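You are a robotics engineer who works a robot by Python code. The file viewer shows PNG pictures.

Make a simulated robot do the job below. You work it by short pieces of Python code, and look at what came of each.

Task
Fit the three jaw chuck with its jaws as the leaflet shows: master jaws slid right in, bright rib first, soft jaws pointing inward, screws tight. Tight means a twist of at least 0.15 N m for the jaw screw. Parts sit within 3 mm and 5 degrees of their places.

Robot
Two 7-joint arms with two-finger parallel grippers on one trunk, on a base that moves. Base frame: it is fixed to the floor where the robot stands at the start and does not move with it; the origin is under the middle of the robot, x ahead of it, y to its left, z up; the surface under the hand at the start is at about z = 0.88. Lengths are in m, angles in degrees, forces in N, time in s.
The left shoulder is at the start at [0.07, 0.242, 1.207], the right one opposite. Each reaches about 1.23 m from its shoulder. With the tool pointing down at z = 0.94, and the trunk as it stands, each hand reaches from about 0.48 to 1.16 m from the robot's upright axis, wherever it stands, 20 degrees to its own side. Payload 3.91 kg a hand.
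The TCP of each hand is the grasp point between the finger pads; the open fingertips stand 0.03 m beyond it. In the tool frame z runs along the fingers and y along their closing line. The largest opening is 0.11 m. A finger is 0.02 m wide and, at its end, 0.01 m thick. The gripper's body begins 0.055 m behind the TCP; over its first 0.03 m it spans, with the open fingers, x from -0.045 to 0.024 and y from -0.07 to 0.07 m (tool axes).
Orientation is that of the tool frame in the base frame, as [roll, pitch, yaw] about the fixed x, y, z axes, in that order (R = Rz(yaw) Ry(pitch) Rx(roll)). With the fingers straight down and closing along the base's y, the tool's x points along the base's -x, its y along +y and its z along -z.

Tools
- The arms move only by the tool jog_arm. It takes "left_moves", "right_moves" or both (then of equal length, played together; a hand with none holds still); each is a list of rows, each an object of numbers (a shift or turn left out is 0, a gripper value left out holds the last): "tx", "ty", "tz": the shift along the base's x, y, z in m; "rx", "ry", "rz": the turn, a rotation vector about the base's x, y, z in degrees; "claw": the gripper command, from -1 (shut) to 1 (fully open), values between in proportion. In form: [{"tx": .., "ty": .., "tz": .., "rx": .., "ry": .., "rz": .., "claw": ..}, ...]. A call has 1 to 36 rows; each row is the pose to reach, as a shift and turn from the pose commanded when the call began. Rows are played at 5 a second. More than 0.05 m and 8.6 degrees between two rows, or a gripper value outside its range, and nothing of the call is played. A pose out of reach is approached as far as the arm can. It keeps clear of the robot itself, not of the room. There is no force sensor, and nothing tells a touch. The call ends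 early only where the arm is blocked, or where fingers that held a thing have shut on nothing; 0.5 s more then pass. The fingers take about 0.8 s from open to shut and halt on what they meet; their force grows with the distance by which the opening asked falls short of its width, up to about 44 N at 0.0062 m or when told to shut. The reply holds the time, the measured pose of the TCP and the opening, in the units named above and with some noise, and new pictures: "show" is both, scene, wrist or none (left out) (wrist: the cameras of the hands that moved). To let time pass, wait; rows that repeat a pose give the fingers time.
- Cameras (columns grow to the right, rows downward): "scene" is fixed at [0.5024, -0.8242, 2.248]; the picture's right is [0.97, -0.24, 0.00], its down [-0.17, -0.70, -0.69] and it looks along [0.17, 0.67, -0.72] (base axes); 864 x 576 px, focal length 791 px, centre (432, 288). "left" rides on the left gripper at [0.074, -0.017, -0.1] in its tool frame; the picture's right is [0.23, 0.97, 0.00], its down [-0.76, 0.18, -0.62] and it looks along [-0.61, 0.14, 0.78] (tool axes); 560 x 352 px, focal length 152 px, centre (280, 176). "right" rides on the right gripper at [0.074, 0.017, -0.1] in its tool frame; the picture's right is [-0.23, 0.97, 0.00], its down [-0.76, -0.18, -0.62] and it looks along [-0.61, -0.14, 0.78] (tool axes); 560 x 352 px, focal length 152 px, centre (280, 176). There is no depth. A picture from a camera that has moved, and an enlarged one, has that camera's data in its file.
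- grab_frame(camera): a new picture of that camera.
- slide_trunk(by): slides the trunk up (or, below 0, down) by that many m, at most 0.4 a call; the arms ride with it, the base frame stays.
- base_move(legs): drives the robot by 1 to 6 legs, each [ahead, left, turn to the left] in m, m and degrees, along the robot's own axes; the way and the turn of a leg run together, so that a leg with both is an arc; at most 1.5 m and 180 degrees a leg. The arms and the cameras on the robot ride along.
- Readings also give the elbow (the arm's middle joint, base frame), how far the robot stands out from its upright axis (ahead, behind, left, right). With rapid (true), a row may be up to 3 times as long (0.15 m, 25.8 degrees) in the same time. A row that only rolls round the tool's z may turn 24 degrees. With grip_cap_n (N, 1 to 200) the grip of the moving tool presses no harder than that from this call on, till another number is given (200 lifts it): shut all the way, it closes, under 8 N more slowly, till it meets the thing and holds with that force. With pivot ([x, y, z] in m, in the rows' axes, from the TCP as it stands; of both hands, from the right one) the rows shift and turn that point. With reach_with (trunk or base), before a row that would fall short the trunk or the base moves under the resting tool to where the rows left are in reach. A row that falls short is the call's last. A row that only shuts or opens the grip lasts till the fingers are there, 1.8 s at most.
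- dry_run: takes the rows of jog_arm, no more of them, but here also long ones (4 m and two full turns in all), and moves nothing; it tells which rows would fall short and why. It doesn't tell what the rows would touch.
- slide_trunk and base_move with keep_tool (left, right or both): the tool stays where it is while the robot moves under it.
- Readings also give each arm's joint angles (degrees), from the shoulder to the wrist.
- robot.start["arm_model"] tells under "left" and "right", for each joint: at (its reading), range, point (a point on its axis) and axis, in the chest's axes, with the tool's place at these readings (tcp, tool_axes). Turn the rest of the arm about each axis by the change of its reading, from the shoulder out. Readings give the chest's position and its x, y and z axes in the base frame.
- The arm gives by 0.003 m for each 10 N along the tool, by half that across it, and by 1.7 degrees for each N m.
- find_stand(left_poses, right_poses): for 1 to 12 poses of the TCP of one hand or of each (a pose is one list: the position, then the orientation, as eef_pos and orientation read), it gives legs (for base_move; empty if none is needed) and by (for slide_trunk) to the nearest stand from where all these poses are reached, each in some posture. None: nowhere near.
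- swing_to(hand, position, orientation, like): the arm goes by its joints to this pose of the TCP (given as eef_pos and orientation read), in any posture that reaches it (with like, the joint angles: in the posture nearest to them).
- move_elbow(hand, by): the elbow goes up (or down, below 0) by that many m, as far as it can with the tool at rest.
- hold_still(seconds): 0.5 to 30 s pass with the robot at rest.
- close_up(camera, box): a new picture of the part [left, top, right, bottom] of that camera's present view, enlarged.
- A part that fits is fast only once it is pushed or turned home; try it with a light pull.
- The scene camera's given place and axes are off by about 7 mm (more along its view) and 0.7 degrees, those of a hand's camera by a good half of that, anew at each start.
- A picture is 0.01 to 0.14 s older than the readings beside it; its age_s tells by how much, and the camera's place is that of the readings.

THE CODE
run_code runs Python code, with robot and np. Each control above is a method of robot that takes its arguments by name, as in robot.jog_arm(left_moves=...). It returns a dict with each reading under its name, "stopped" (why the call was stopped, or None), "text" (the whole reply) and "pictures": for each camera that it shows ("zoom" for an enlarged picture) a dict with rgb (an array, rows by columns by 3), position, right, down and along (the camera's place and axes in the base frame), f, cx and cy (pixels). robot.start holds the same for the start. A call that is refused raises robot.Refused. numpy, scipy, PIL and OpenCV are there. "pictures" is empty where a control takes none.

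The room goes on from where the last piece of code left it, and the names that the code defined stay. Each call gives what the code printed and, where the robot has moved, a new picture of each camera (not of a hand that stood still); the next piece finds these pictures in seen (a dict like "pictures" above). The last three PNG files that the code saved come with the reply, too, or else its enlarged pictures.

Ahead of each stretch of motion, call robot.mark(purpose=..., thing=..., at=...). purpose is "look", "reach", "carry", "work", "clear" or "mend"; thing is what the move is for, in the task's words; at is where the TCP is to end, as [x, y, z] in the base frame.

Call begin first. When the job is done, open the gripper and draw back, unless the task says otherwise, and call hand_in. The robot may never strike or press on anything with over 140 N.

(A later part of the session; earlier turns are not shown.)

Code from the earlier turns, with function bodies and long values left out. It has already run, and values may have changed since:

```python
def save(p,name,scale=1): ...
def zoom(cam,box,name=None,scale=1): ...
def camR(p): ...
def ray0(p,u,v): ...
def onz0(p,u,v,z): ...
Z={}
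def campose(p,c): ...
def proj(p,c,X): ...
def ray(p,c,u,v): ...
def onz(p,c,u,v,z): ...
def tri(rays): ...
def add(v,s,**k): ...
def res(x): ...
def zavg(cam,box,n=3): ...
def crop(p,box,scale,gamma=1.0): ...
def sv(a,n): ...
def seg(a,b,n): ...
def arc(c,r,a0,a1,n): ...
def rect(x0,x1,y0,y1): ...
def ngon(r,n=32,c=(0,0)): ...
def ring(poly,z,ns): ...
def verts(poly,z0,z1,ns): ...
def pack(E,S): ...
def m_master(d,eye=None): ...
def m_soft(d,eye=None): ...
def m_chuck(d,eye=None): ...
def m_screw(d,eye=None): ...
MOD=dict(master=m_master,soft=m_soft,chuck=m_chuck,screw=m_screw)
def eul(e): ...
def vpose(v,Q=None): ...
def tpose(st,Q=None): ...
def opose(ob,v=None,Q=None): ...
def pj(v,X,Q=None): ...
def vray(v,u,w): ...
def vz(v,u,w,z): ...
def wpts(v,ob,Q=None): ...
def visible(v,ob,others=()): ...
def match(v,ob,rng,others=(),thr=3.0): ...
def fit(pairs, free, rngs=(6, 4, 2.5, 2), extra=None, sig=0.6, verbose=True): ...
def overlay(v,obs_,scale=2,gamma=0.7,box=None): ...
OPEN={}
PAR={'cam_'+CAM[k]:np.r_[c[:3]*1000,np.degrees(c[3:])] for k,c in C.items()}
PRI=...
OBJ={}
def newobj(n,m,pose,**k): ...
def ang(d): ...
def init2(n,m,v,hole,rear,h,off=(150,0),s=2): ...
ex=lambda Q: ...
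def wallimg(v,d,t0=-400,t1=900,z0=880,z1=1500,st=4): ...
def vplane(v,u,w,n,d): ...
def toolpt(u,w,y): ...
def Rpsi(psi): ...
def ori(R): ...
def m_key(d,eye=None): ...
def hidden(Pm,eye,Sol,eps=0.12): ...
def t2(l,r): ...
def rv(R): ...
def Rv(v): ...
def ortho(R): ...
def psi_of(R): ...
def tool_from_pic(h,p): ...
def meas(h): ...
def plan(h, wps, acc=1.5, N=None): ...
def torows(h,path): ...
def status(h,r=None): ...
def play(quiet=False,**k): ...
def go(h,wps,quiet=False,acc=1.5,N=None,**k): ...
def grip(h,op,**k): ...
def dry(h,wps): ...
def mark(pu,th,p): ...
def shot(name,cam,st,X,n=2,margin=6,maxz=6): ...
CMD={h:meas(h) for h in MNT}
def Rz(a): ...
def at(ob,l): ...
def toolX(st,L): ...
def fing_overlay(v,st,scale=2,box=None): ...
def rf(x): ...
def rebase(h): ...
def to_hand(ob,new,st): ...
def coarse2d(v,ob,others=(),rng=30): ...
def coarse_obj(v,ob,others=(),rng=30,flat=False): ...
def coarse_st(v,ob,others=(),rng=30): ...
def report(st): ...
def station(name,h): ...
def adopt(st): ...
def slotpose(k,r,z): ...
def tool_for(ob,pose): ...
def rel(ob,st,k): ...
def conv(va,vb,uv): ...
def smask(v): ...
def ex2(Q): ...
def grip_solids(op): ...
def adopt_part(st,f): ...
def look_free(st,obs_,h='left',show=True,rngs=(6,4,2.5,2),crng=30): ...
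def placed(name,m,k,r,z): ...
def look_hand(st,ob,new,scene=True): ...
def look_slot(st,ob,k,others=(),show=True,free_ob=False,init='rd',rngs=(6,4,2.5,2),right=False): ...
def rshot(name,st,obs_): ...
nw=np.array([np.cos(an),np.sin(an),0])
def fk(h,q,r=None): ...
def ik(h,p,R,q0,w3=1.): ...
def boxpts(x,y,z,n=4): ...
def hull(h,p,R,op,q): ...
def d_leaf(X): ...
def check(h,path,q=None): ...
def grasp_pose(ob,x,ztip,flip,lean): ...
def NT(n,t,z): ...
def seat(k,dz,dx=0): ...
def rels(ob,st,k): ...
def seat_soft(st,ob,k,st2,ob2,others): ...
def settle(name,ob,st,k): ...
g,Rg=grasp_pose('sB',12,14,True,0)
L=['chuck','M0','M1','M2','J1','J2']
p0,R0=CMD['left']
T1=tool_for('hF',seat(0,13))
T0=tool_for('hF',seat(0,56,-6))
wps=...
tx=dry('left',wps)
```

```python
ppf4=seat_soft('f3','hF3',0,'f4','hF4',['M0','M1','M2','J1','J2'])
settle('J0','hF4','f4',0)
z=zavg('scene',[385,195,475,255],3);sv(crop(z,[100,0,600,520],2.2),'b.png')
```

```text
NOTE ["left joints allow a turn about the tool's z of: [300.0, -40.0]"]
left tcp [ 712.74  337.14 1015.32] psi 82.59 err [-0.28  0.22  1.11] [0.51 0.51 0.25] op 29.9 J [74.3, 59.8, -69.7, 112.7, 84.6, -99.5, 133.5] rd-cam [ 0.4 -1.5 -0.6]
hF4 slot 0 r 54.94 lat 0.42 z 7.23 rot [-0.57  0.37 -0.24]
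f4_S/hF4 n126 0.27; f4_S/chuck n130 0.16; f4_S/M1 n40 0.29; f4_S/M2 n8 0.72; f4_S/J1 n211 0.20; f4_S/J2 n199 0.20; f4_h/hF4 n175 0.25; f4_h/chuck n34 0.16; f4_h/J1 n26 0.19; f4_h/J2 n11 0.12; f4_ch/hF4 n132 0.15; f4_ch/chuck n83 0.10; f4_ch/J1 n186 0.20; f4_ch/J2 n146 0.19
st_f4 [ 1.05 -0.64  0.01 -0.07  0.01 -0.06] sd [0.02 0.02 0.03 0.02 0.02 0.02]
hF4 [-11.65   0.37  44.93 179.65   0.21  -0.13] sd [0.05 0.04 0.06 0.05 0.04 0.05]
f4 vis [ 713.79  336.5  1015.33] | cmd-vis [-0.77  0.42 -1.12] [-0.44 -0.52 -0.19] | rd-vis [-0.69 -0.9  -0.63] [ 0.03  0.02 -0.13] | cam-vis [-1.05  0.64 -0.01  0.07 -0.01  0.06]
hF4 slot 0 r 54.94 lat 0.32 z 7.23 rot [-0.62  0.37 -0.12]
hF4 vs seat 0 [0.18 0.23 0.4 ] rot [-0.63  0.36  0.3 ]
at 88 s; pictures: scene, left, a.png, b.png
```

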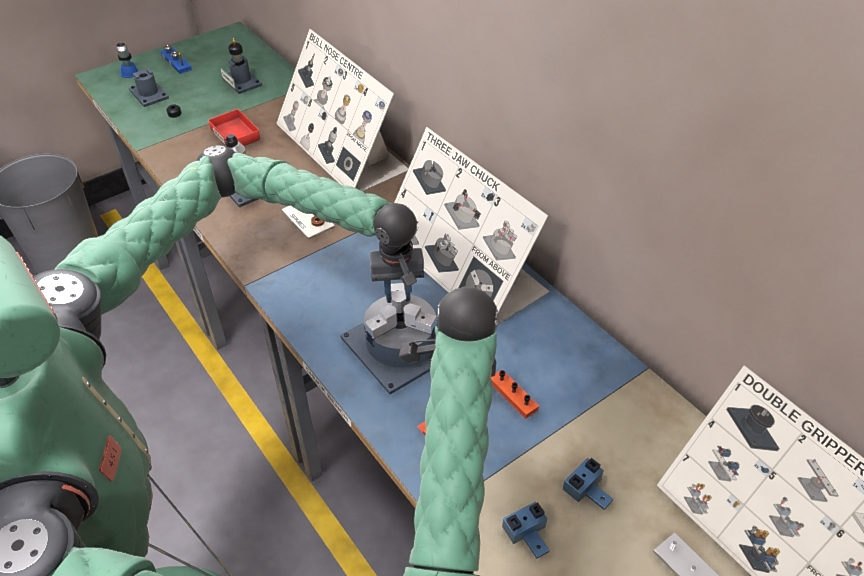

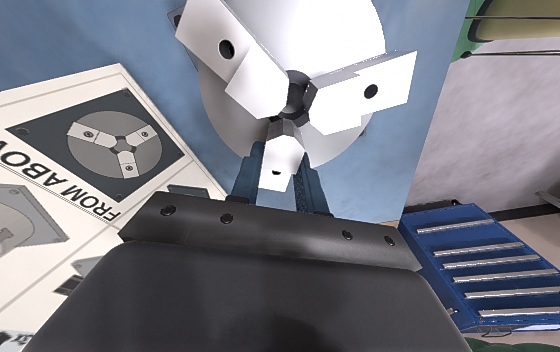

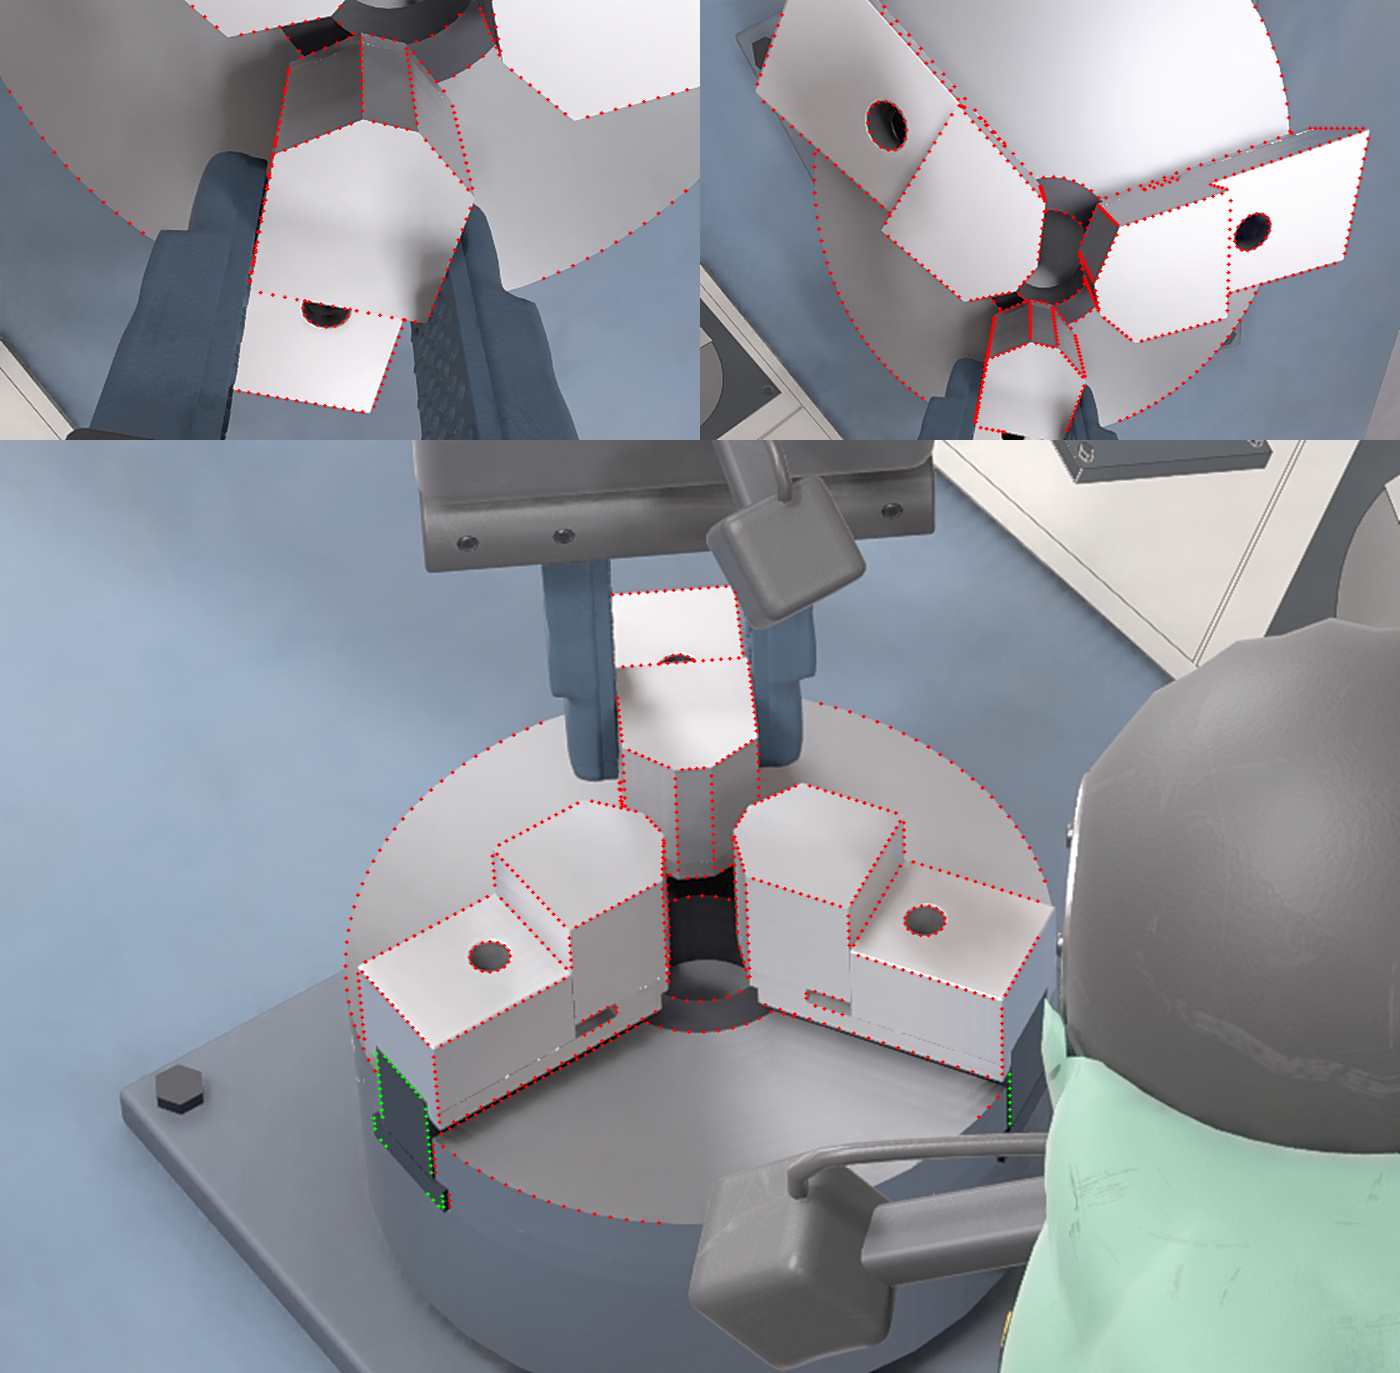

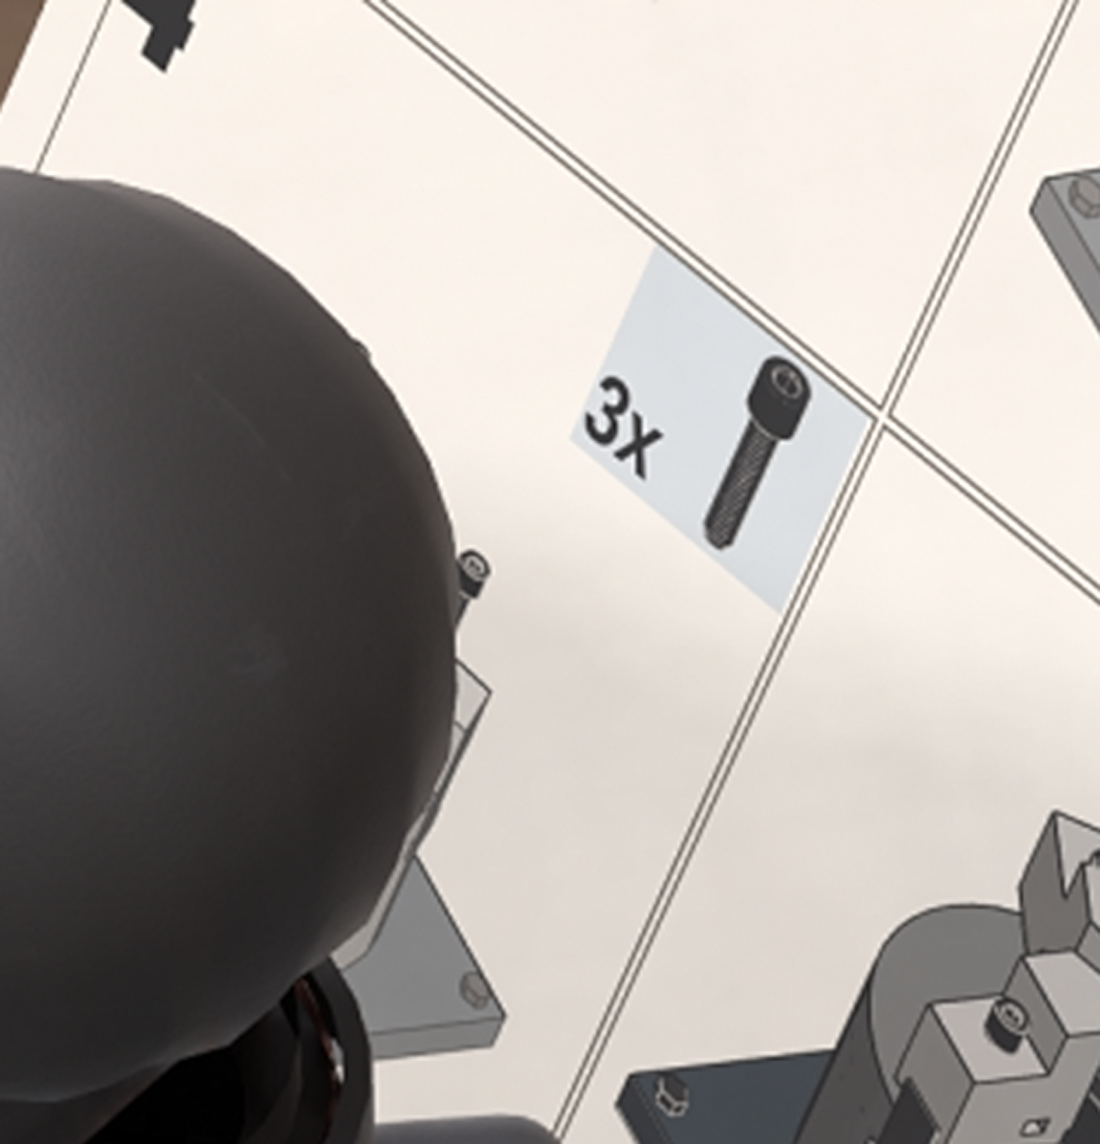

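```python
def screw_grasp(w,psi,off):
    R=Rpsi(psi);return PAR[w][:3]+[0,0,30-8.5]-off*R[:,0],R
adopt_part('f4',0.5);p0,R0=CMD['left']
g,Rg=screw_grasp('w0',82.6,2.5)
wps=[dict(p=p0+[0,0,36],v=15,b=8,op=44),dict(p=p0+[18,-16,62],op=42,b=20,v=25,R=Rg),dict(p=g+[-70,75,115],R=Rg,op=32,b=40),dict(p=g+[0,0,55],R=Rg,b=20,v=32),dict(p=g+[0,0,22],R=Rg,v=16)]
check('left',plan('left',wps+[dict(p=g)]));tx=dry('left',wps+[dict(p=g)]);print(tx);assert tx.startswith('every')
mark('clear','soft jaw',p0+[0,0,60]);grip('left',42,quiet=True)
mark('reach','jaw screw',g);go('left',wps)
ppg1=look_free('g1',['w0','w1'],crng=16)
shot('g1_ch','left','g1',['chuck','J0','J1','J2'])
shot('g1_S','scene','g1',['chuck','J0','J1','J2'],3);smask('g1_S');ALL=['chuck','M0','M1','M2','J0','J1','J2']
fit({'g1_S':ALL},{k:[0,1,5] for k in ('J0','J1','J2')},rngs=(3,2));[rel('J%d'%k,None,k) for k in range(3)];sv(overlay('g1_S',ALL,1.5),'b.png')
```

```text
15 {} [ 72.  30. -70.  82.  73. -98. 131.]
every row is in reach
NOTE ["left joints allow a turn about the tool's z of: [300.0, -40.0]"]
NOTE ["left joints allow a turn about the tool's z of: [300.0, -40.0]"]
left tcp [895.24 136.48 965.  ] psi 82.58 err [ 1.06 -0.25  0.09] [ 0.17 -0.19 -0.03] op 32.8 J [77.3, 31.8, -74.8, 84.8, 77.7, -96.8, 133.3] rd-cam [-1.3 -2.1  0.2]
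g1_w0/w0 n38 0.62; g1_w1/w1 n38 0.40
st_g1 [-0.8  -0.04 -1.22  0.01  0.08  0.03] sd [0.08 0.08 0.13 0.1  0.1  0.05]
g1 vis [894.44 136.44 963.78] | cmd-vis [-0.26  0.29  1.13] [-0.19  0.12 -0.  ] | rd-vis [-0.54 -2.04  1.42] [-0.09  0.1  -0.2 ] | cam-vis [ 0.8   0.04  1.22 -0.01 -0.08 -0.03]
n 774 med px 0.22
J0 [715.08 348.47 970.12   0.     0.   -97.26] sd [0.03 0.04 0.07]
J1 [657.04 273.69 970.12   0.     0.    22.77] sd [0.02 0.03 0.08]
J2 [751.74 261.1  970.1    0.     0.   143.05] sd [0.02 0.03 0.08]
J0 slot 0 r 54.87 lat 0.63 z 6.83 rot [ 0.    0.   -0.05]
J1 slot 1 r 54.49 lat 0.74 z 6.83 rot [ 0.    0.   -0.02]
J2 slot 2 r 55.15 lat -0.42 z 6.81 rot [0.   0.   0.26]
at 93 s; pictures: scene, left, a.png, b.png
```

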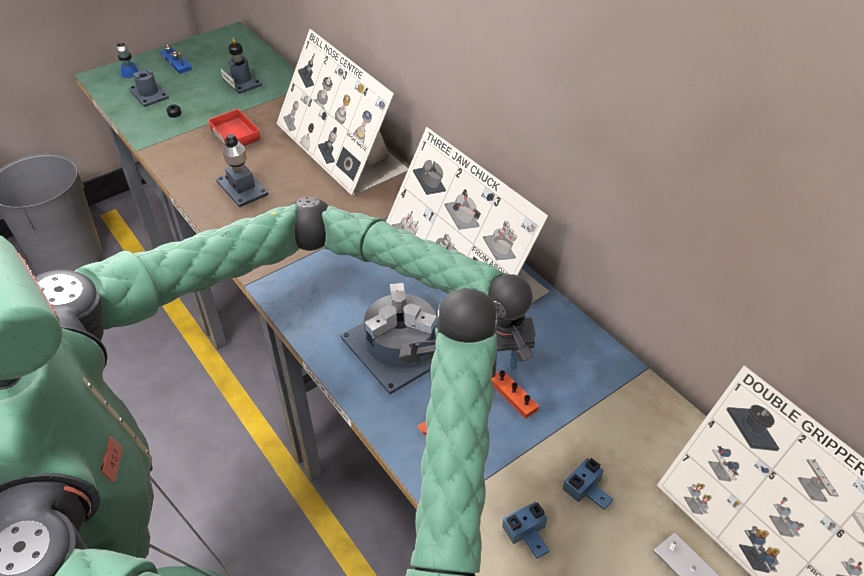

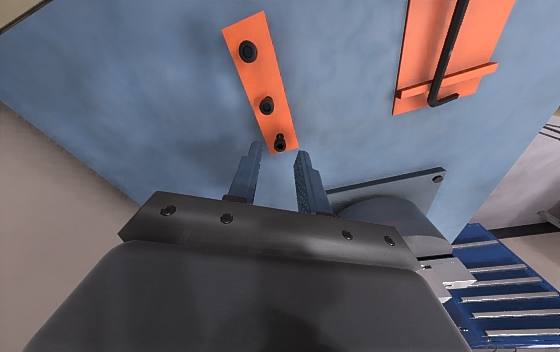

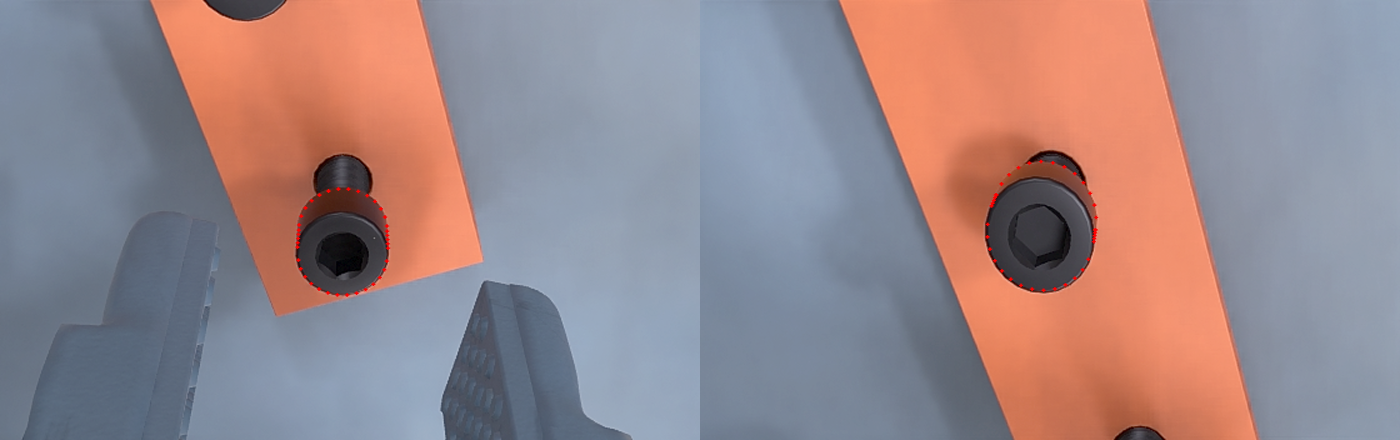

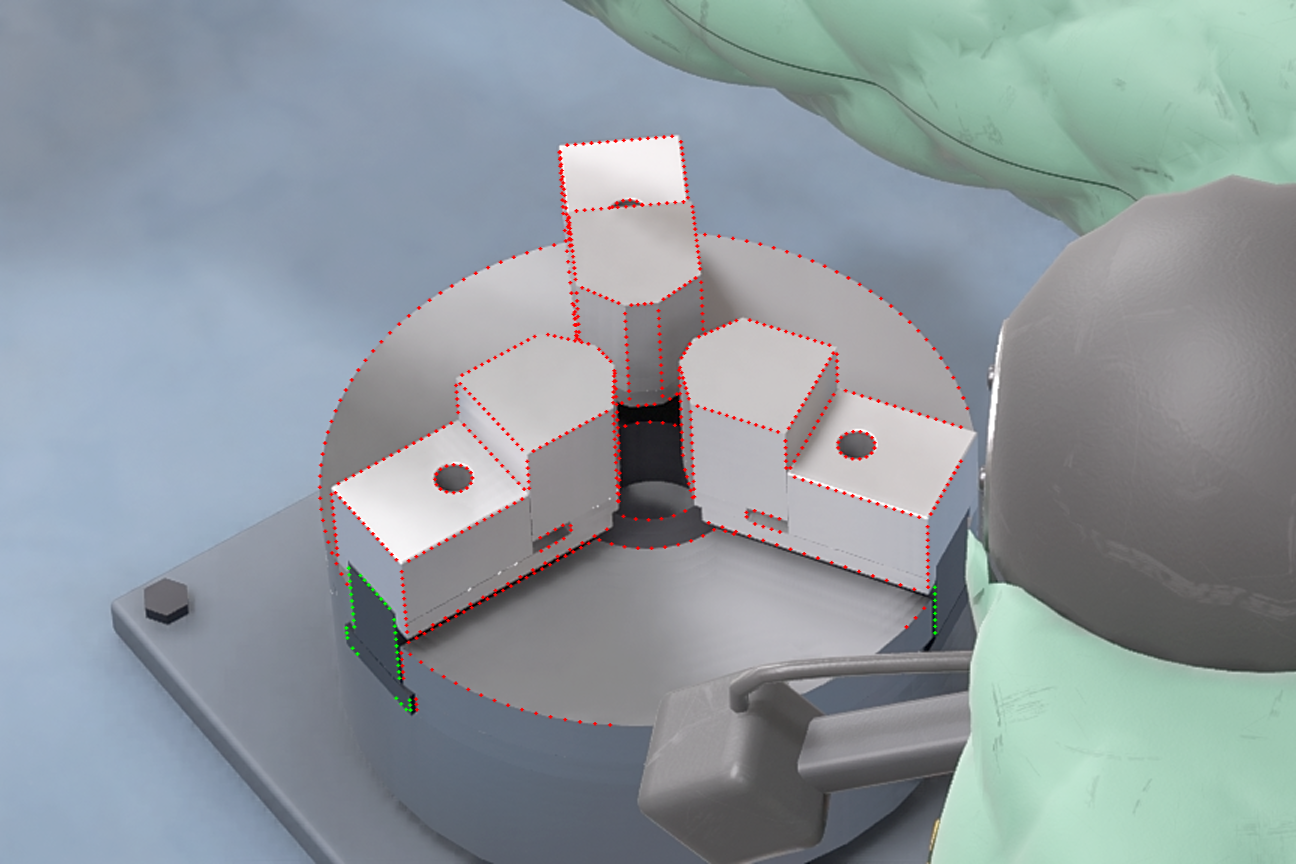

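```python
lib9=r'''
def m_screw(d,eye=None):
    r,h,rs,L,ap,dp,tc=d
    a=np.arctan2(eye[1],eye[0]); dd=np.hypot(eye[0],eye[1])
    E=[arc((0,0,-0.35),r-0.1,a+np.pi/2,a+1.5*np.pi,16),arc((0,0,-h),r,a-np.pi/2,a+np.pi/2,14)]
    for s in(-1,1):
        for rr,z0,z1,n in((r,-.5,-h,4),(rs,-h,-h-L+tc,16)):
            t=a+s*np.arccos(min(1,rr/dd)); E.append(seg((rr*np.cos(t),rr*np.sin(t),z0),(rr*np.cos(t),rr*np.sin(t),z1),n))
    hx=ngon(ap/np.cos(np.pi/6),6);E+=ring(hx,0,[4]*6)+ring(hx,-dp,[3]*6)+[arc((0,0,-h-L+tc),rs,a-np.pi/2,a+np.pi/2,10)]
    ox=ngon(r,6);Sol=[(ngon(r),-h,-dp),(ngon(rs),-h-L+tc,-dp-1)]+[([hx[i],ox[i],tuple(r*np.array([np.cos((i+.5)*np.pi/3),np.sin((i+.5)*np.pi/3)])),ox[(i+1)%6],hx[(i+1)%6]],-h,0) for i in range(6)]
    return pack(E,Sol)
MOD['screw']=m_screw
def hexyaw(views,ob):
    y0=PAR[ob].copy();R0=eul(y0[3:]);sc=[];A=np.arange(-30,30,1.5)
    for a in A:
        PAR[ob][3:]=ori(R0@Rz(a));s=0
        for v in views:
            if 'gx' not in Z[v]: coarse2d(v,ob,rng=1)
            X,T,uv,vis=visible(v,ob);i=np.arange(70,94);i=i[vis[i]]
            if len(i)==0: continue
            tg=pj(v,X[i]+T[i]*.2)-uv[i];tg/=np.linalg.norm(tg,axis=1)[:,None];u=uv[i].astype(int)
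            s+=np.abs(Z[v]['gx'][u[:,1],u[:,0]]*-tg[:,1:2]+Z[v]['gy'][u[:,1],u[:,0]]*tg[:,0:1]).mean(-1).sum()
        sc.append(s)
    PAR[ob][3:]=ori(R0@Rz(A[np.argmax(sc)]));return round(max(sc)/max(np.median(sc),1e-6),2)
def around(v,X,obs_,half=70,scale=5,gamma=0.5):
    c=pj(v,X)[0];H,W=Z[v]['rgb'].shape[:2];c=np.clip(c,half,[W-half,H-half]).astype(int);return overlay(v,obs_,scale,gamma,[c[0]-half,c[1]-half,c[0]+half,c[1]+half])
'''
open('lib9.py','w').write(lib9);exec(lib9)
PAR['d_screw']=np.array([6.48,8,3.95,31,3.15,4.5,0.8]);PRI['d_screw']=(PAR['d_screw'].copy(),np.r_[.05,.2,.1,3,.3,1,.5])
shot('g1_w2','left','g1',['w2'],3)
for w in('w0','w1','w2'): OBJ[w]['zmin']=-19;print(hexyaw(['g1_'+w],w))
pp={'g1_w0':['w0'],'g1_w1':['w1'],'g1_w2':['w2'],'g1_ch':ALL,'S_scr':['w0','w1','w2'],'L_scr':['w0','w1','w2'],'R_scr':['w0','w1']}
fit(pp,{'st_g1':range(6),**{w:[0,1,2,5] for w in('w0','w1','w2')},'d_screw':[0,1,2,4,5]},rngs=(4,3,2,2),verbose=2);report('g1')
sv(np.hstack([around('g1_'+w,PAR[w][:3],[w],75,3.2) for w in('w0','w1','w2')]),'a.png')
sv(np.hstack([around('g1_'+w,PAR[w][:3],[],70,5) for w in('w1','w2')]),'b.png')
```

```text
1.17
1.33
1.16
g1_w0/w0 n63 0.31; g1_w1/w1 n68 0.33; g1_w2/w2 n60 0.69; g1_ch/chuck n50 0.15; g1_ch/M1 n2 0.54; g1_ch/J1 n115 0.40; S_scr/w0 n71 0.23; S_scr/w1 n70 0.27; S_scr/w2 n71 0.26; L_scr/w0 n65 0.24; L_scr/w1 n64 0.27; L_scr/w2 n63 0.21; R_scr/w0 n67 0.29; R_scr/w1 n64 0.38
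st_g1 [-0.92 -0.34 -0.27 -0.07  0.07 -0.05] sd [0.03 0.04 0.1  0.04 0.03 0.01]
w0 [893.81 134.23 920.92   0.     0.    22.01] sd [0.02 0.03 0.05 1.76]
w1 [909.24  97.45 920.97   0.     0.    22.61] sd [0.02 0.03 0.06 1.44]
w2 [924.78  60.63 921.03   0.     0.    -9.96] sd [0.03 0.04 0.06 1.9 ]
d_screw [ 6.48  7.55  3.91 31.    3.02  4.27  0.8 ] sd [0.01 0.06 0.03 0.01 0.09]
g1 vis [894.33 136.13 964.73] | cmd-vis [-0.14  0.6   0.18] [-0.1   0.13  0.08] | rd-vis [-0.43 -1.73  0.47] [-0.    0.11 -0.12] | cam-vis [ 0.92  0.34  0.27  0.07 -0.07  0.05]
at 93 s; pictures: a.png, b.png
```

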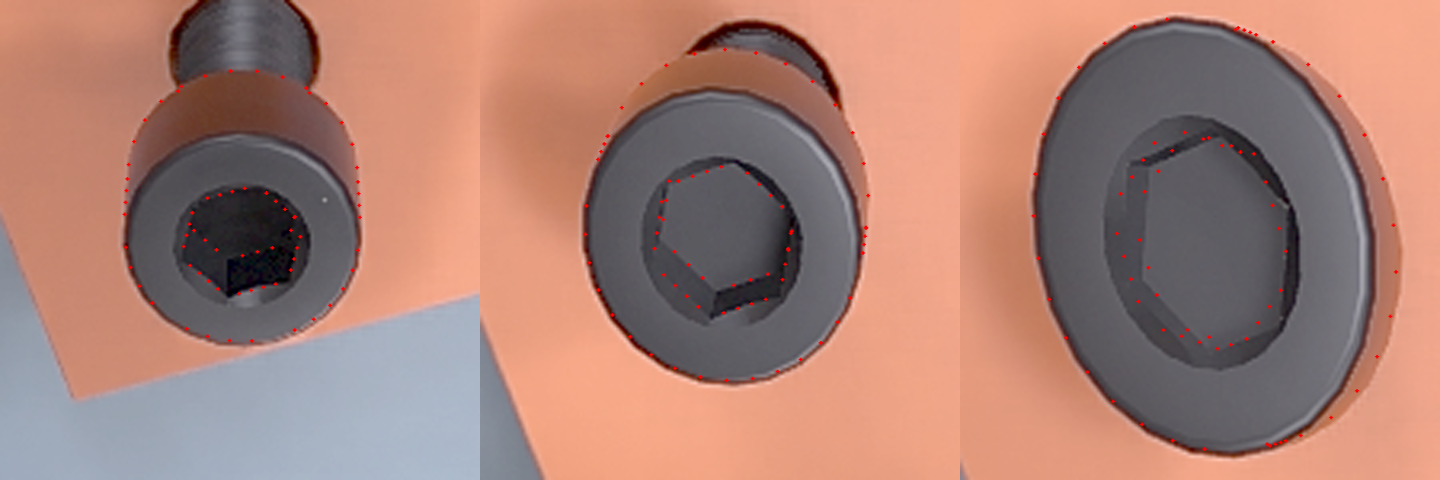

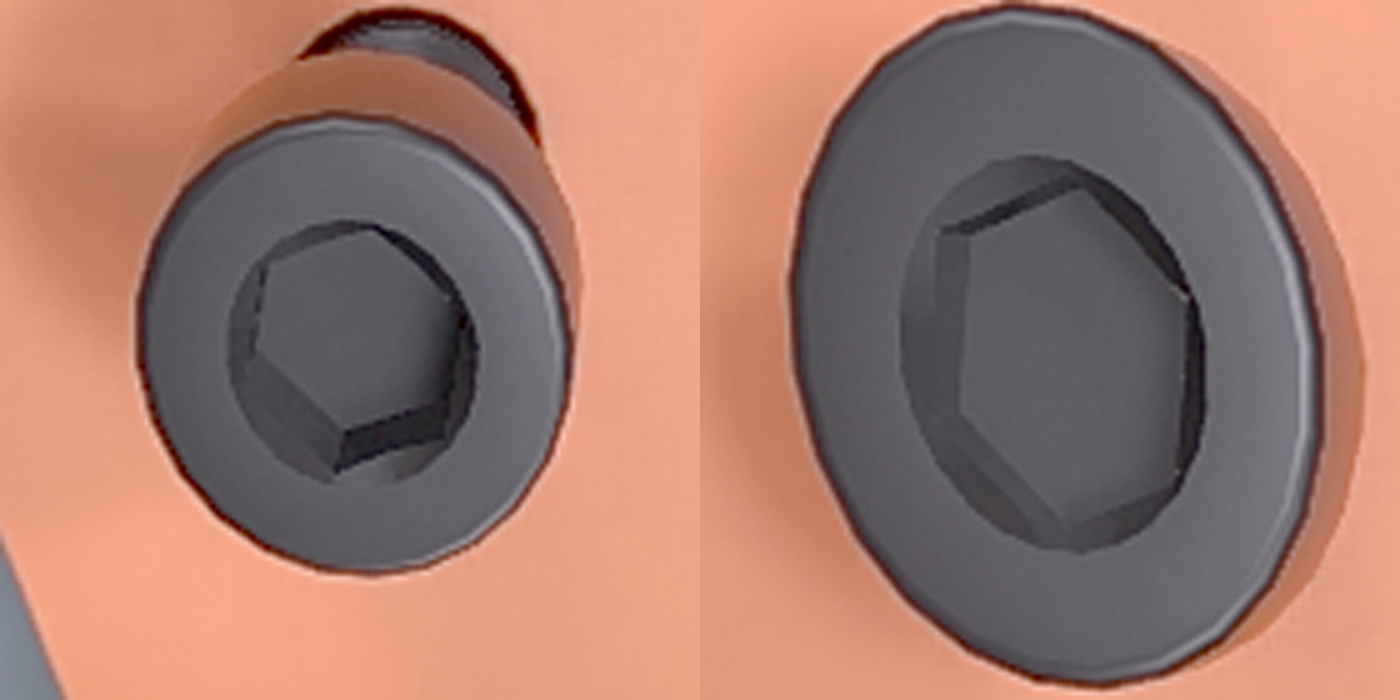

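```python
lib10=r'''
def m_screw(d,eye=None):
    r,h,rs,L,ap,dp,tc,rc=d
    a=np.arctan2(eye[1],eye[0]); dd=np.hypot(eye[0],eye[1]); el=np.arctan2(eye[2],dd); b=0.4
    E=[arc((0,0,-b+b*np.cos(el)),r-b+b*np.sin(el),a+np.pi/2,a+1.5*np.pi,16),arc((0,0,-h),r,a-np.pi/2,a+np.pi/2,14)]
    for s in(-1,1):
        for rr,z0,z1,n in((r,-.5,-h,4),(rs,-h,-h-L+tc,16)):
            t=a+s*np.arccos(min(1,rr/dd)); E.append(seg((rr*np.cos(t),rr*np.sin(t),z0),(rr*np.cos(t),rr*np.sin(t),z1),n))
    hx=ngon(ap/np.cos(np.pi/6),6)
    for p,t in ring(hx,0,[4]*6): p[:,2]=-(rc-np.hypot(p[:,0],p[:,1]));E.append((p,t))
    E+=ring(hx,-dp,[3]*6)+[arc((0,0,-h-L+tc),rs,a-np.pi/2,a+np.pi/2,10),arc((0,0,0),rc,0,2*np.pi,18)]+verts(hx,-dp,0,[3]*6)
    ox=ngon(r,6);Sol=[(ngon(r),-h,-dp),(ngon(rs),-h-L+tc,-dp-1)]+[([hx[i],ox[i],tuple(r*np.array([np.cos((i+.5)*np.pi/3),np.sin((i+.5)*np.pi/3)])),ox[(i+1)%6],hx[(i+1)%6]],-h,-0.55) for i in range(6)]
    return pack(E,Sol)
MOD['screw']=m_screw
def hexyaw(views,ob):
    y0=PAR[ob].copy();R0=eul(y0[3:]);sc=[];A=np.arange(-30,30,1.5)
    for a in A:
        PAR[ob][3:]=ori(R0@Rz(a));s=0
        for v in views:
            if 'gx' not in Z[v]: coarse2d(v,ob,rng=1)
            X,T,uv,vis=visible(v,ob);i=np.r_[70:112,140:158];i=i[vis[i]]
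            if len(i)==0: continue
            tg=pj(v,X[i]+T[i]*.2)-uv[i];tg/=np.linalg.norm(tg,axis=1)[:,None];u=uv[i].astype(int)
            s+=np.sqrt(np.abs(Z[v]['gx'][u[:,1],u[:,0]]*-tg[:,1:2]+Z[v]['gy'][u[:,1],u[:,0]]*tg[:,0:1]).mean(-1)).mean()
        sc.append(s)
    PAR[ob][3:]=ori(R0@Rz(A[np.argmax(sc)]));return round(max(sc)/max(np.median(sc),1e-6),2)
'''
open('lib10.py','w').write(lib10);exec(lib10)
PAR['d_screw']=np.array([6.48,7.9,3.92,31,3.1,4.6,0.8,3.7]);PRI['d_screw']=(PAR['d_screw'].copy(),np.r_[.05,.2,.1,3,.3,1,.5,.3])
for w in('w0','w1','w2'): PAR[w][2]=921.3;print(hexyaw(['g1_'+w],w))
fit(pp,{'st_g1':range(6),**{w:[0,1,2,5] for w in('w0','w1','w2')},'d_screw':[0,1,2,4,5,7]},rngs=(3,2,2),verbose=2)
sv(np.hstack([around('g1_'+w,PAR[w][:3],[w],75,3.2) for w in('w0','w1','w2')]),'c.png')
adopt('g1');g,Rg=screw_grasp('w0',82.6,2.5);g[2]-=0.5
go('left',[dict(p=g,R=Rg,op=24,v=12)],quiet=True);grip('left',0)
station('g2','left');to_hand('w0','hG','g2');print(PAR['hG']);assert 10<OPEN['g2']<14
shot('g2_h','left','g2',['hG'])
p0,R0=CMD['left']
def hole(k,dz): return at('J%d'%k,[0,0,PAR['d_soft'][6]+dz])
Ph=hole(0,6+42)+(p0-PAR['w0'][:3])
wps=[dict(p=p0+[0,0,28],v=12,b=3),dict(p=p0+[-15,18,105],b=30,v=30),dict(p=Ph+[50,-35,32],b=25,v=38),dict(p=Ph+[0,0,20],b=10,v=22),dict(p=Ph,v=10)]
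mark('carry','jaw screw',Ph-[0,0,29]);go('left',wps)
station('g3','left');PAR['st_g3'][:]=PRI['st_g3'][0]
shot('g3_h','left','g3',['hG'],3);shot('g3_ch','left','g3',ALL);shot('g3_S','scene','g3',['hG','chuck'],3);smask('g3_S');rshot('g3_R','g3',['hG'])
coarse_st('g3_ch','J1',ALL,15);fit({'g3_ch':ALL},{'st_g3':range(6)});report('g3')
sv(np.vstack([np.hstack([overlay('g3_h',ALL+['hG'],1.25),overlay('g2_h',['hG'],1.25)]),np.hstack([around('g3_S',hole(0,20),ALL+['hG'],70,5),around('g3_R',hole(0,20),ALL+['hG'],175,2)])]),'a.png')
```

```text
1.19
1.18
1.13
g1_w0/w0 n92 0.20; g1_w1/w1 n96 0.18; g1_w2/w2 n91 0.27; g1_ch/chuck n50 0.17; g1_ch/M1 n2 0.55; g1_ch/J1 n115 0.40; S_scr/w0 n99 0.22; S_scr/w1 n97 0.22; S_scr/w2 n99 0.20; L_scr/w0 n96 0.38; L_scr/w1 n97 0.40; L_scr/w2 n97 0.38; R_scr/w0 n92 0.34; R_scr/w1 n89 0.36
st_g1 [-0.87 -0.42 -0.2  -0.07  0.06 -0.06] sd [0.03 0.04 0.08 0.04 0.03 0.01]
w0 [893.84 134.22 921.3    0.     0.    21.92] sd [0.02 0.03 0.05 1.01]
w1 [909.28  97.41 921.36   0.     0.    22.32] sd [0.02 0.02 0.05 0.8 ]
w2 [924.73  60.63 921.36   0.     0.   -36.73] sd [0.02 0.03 0.05 0.6 ]
d_screw [ 6.45  7.98  3.91 31.    3.03  4.66  0.8   3.71] sd [0.01 0.06 0.03 0.01 0.08 0.01]
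NOTE ["left joints allow a turn about the tool's z of: [300.0, -40.0]"]
NOTE ["left joints allow a turn about the tool's z of: [300.0, -40.0]"]
left tcp [893.56 137.23 940.89] psi 82.46 err [-0.6   0.53 -1.41] [ 0.14  0.05 -0.14] op 11.2 J [75.9, 31.7, -75.1, 84.4, 76.8, -95.7, 132.9] rd-cam [ 0.1 -1.   1.2]
[   2.5      0.      21.    -180.       0.    -119.318]
NOTE ["left joints allow a turn about the tool's z of: [300.0, -40.0]"]
left tcp [ 714.33  350.7  1066.81] psi 82.57 err [-1.07 -0.25  1.04] [ 0.07  0.11 -0.03] op 11.2 J [76.9, 60.5, -67.3, 112.0, 87.7, -102.6, 132.3] rd-cam [ 1. -1. -1.]
n 570 med px 0.16
st_g3 [ 1.38 -0.78 -0.79 -0.1  -0.04 -0.05] sd [0.06 0.05 0.07 0.04 0.04 0.02]
g3 vis [ 715.71  349.92 1066.02] | cmd-vis [-0.32  1.03 -0.25] [ 0.03 -0.06  0.08] | rd-vis [-0.41 -0.22 -0.22] [-0.06  0.05 -0.02] | cam-vis [-1.38  0.78  0.79  0.1   0.04  0.05]
at 99 s; pictures: scene, left, c.png, a.png
```

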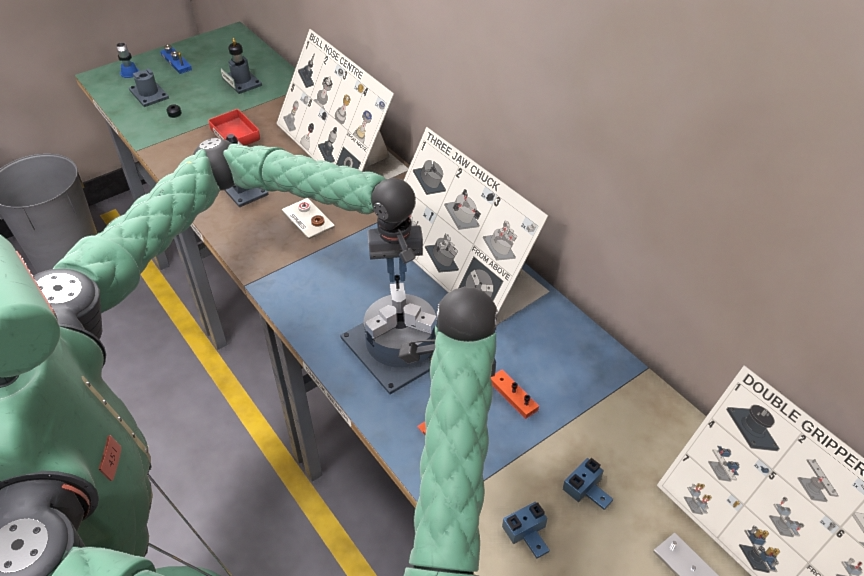

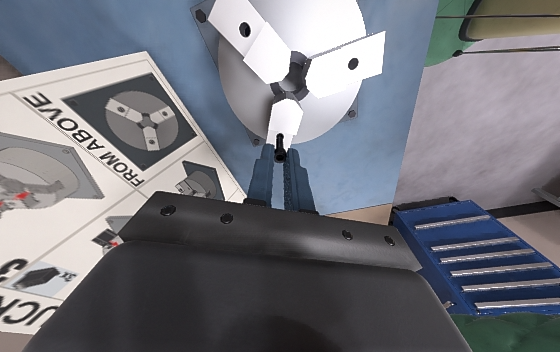

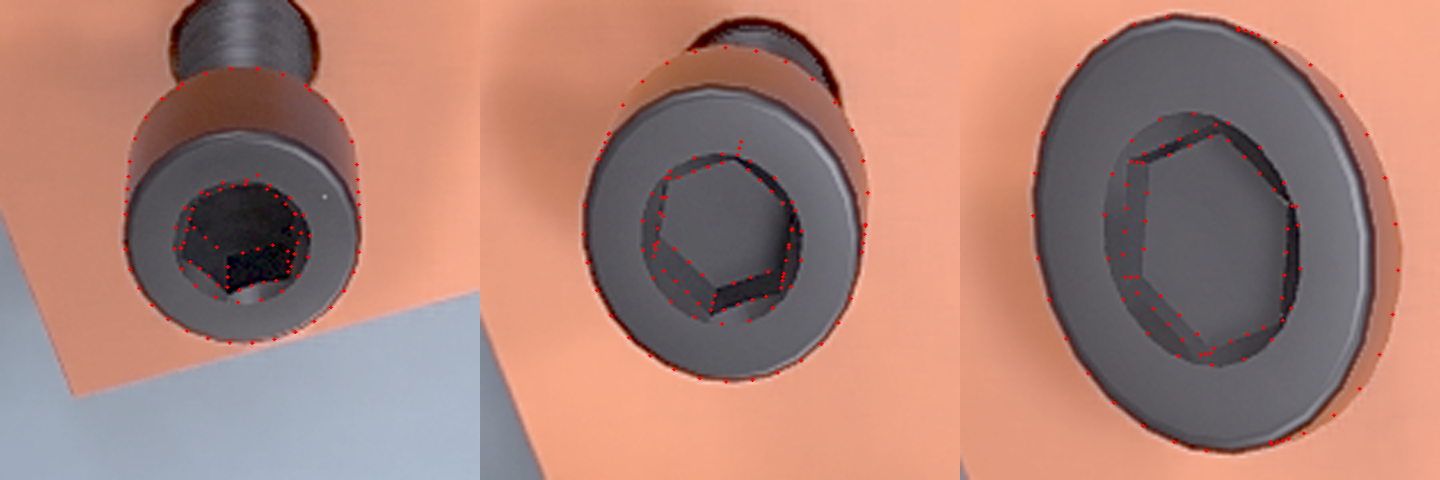

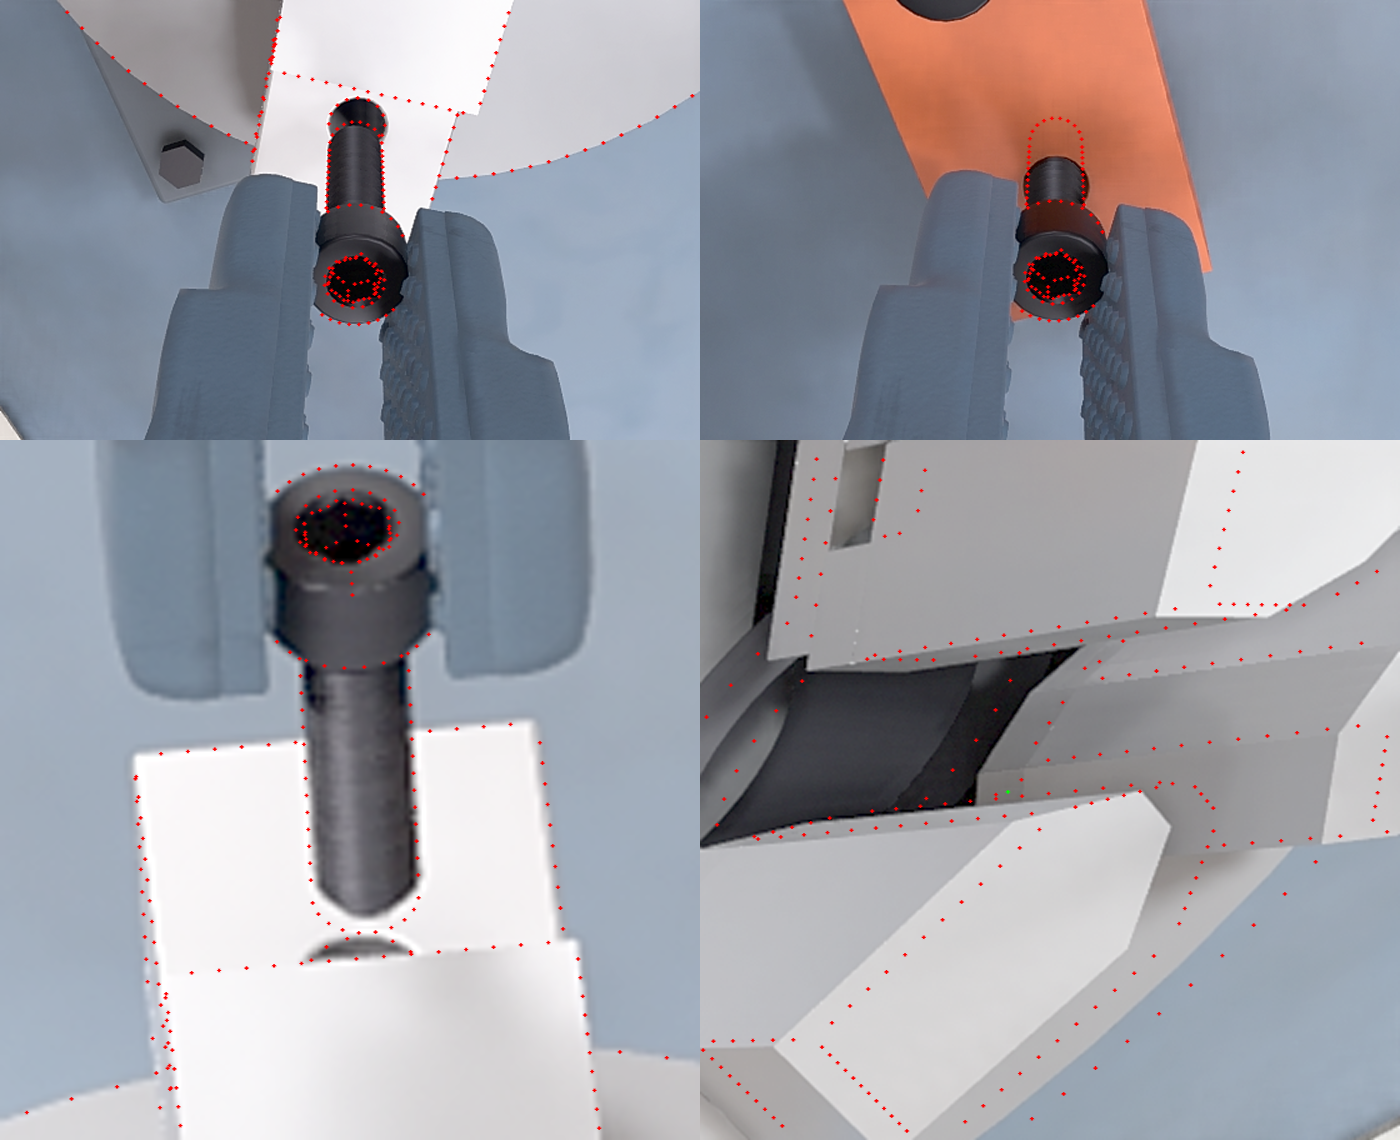

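```python
PAR['d_screw'][3]=30;PAR['d_screw'][6]=1.8
pp={'g3_h':ALL+['hG'],'g3_S':ALL+['hG'],'g3_ch':ALL}
fit(pp,{'st_g3':range(6),'hG':range(6),'d_screw':[6],'J0':[0,1,2,5]},rngs=(4,3,2),verbose=2)
def relw(ob,st,k):
    t,R=opose(ob,st);tip=t+R@[0,0,-38];print(ob,'head',np.round(t-hole(k,0),2),'tip',np.round(tip-hole(k,0),2),'tilt',np.round(np.degrees(R[:2,2]),2),'hex %.1f'%(ang(R[:,0])%60));return t,R
relw('hG','g3',0)
def screw_tool(ob,st,k,dz,dxy=(0,0)):
    # tool pose that puts the held screw upright with its head top dz above the hole
    tt,tR=tpose(st);t,R=opose(ob,st);ax=np.cross(R[:,2],[0,0,1]);R2=Rv(np.degrees(ax))@tR
    return dict(p=hole(k,dz)+[*dxy,0]-R2@PAR[ob][:3],R=R2)
print('master hole vs soft hole',PAR['M0'][:2]-PAR['J0'][:2])
adopt_part('g3',0.9);dm=(PAR['M0'][:2]-PAR['J0'][:2])*0.5
go('left',[dict(screw_tool('hG','g3',0,40),v=4,b=1),dict(screw_tool('hG','g3',0,32),v=3),dict(screw_tool('hG','g3',0,17,dm),v=5)])
def look_screw(st,ob,k,others,free=True):
    station(st,'left');PAR['st_'+st][:]=(PAR['st_'+st]+PRI['st_'+st][0])/2
    shot(st+'_h','left',st,[ob],3);shot(st+'_ch','left',st,ALL);shot(st+'_S','scene',st,[ob,'chuck'],3);smask(st+'_S');L=ALL+list(others)+[ob]
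    pp={st+'_h':L,st+'_S':L,st+'_ch':L};coarse_st(st+'_ch','chuck',L,10)
    fit({st+'_ch':ALL},{'st_'+st:range(6)},verbose=0);fit(pp,{'st_'+st:range(6),ob:range(6)},rngs=(4,3,2));report(st);relw(ob,st,k)
    sv(np.vstack([np.hstack([overlay(st+'_h',L,1.25),overlay(st+'_ch',L,1.25)]),np.hstack([around(st+'_S',hole(k,15),L,70,5),around(st+'_S',hole(k,15),[],70,5)])]),'a.png');return pp
newobj('hG4','screw',PAR['hG'],hand=True);ppg4=look_screw('g4','hG4',0,[])
```

```text
g3_h/chuck n26 0.17; g3_h/J0 n63 0.38; g3_h/hG n93 0.16; g3_S/chuck n139 0.17; g3_S/M1 n39 0.31; g3_S/M2 n8 0.73; g3_S/J0 n166 0.32; g3_S/J1 n209 0.20; g3_S/J2 n200 0.18; g3_S/hG n112 0.37; g3_ch/chuck n105 0.07; g3_ch/J0 n176 0.25; g3_ch/J1 n185 0.19; g3_ch/J2 n104 0.16
st_g3 [ 1.37 -0.81 -0.81 -0.09 -0.04 -0.04] sd [0.04 0.04 0.05 0.03 0.03 0.02]
hG [   2.86    0.15   20.65 -180.48    0.47 -121.33] sd [0.11 0.03 0.16 0.21 0.1  1.65]
d_screw [ 6.45  7.98  3.91 30.    3.03  4.66  1.88  3.71] sd [0.23]
J0 [714.98 348.38 970.24   0.     0.   -97.16] sd [0.03 0.05 0.08 0.05]
hG head [ 0.17 -1.31 48.46] tip [ 0.55 -1.49 10.47] tilt [-0.56  0.27] hex 23.9
master hole vs soft hole [-0.3933  0.4522]
NOTE ["left joints allow a turn about the tool's z of: [300.0, -40.0]"]
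left tcp [ 715.29  352.4  1033.65] psi 82.61 err [-0.25  1.06 -0.89] [-0.12 -0.01  0.08] op 11.2 J [75.9, 60.9, -69.5, 111.9, 86.6, -100.2, 131.9] rd-cam [ 0.9 -0.8  1.2]
n 1507 med px 0.20
st_g4 [ 0.65 -0.89  0.61 -0.05  0.01 -0.03] sd [0.02 0.02 0.04 0.03 0.03 0.02]
hG4 [   3.      0.12   20.41 -181.83   -0.23 -120.28] sd [0.11 0.03 0.16 0.46 0.48 1.75]
g4 vis [ 715.94  351.5  1034.27] | cmd-vis [-0.41 -0.17  0.28] [ 0.17  0.   -0.05] | rd-vis [0.26 0.1  0.63] [ 0.01  0.07 -0.18] | cam-vis [-0.65  0.89 -0.61  0.05 -0.01  0.03]
hG4 head [ 0.23  0.19 16.96] tip [  0.14  -0.93 -21.02] tilt [0.13 1.69] hex 22.9
at 101 s; pictures: scene, left, a.png
```

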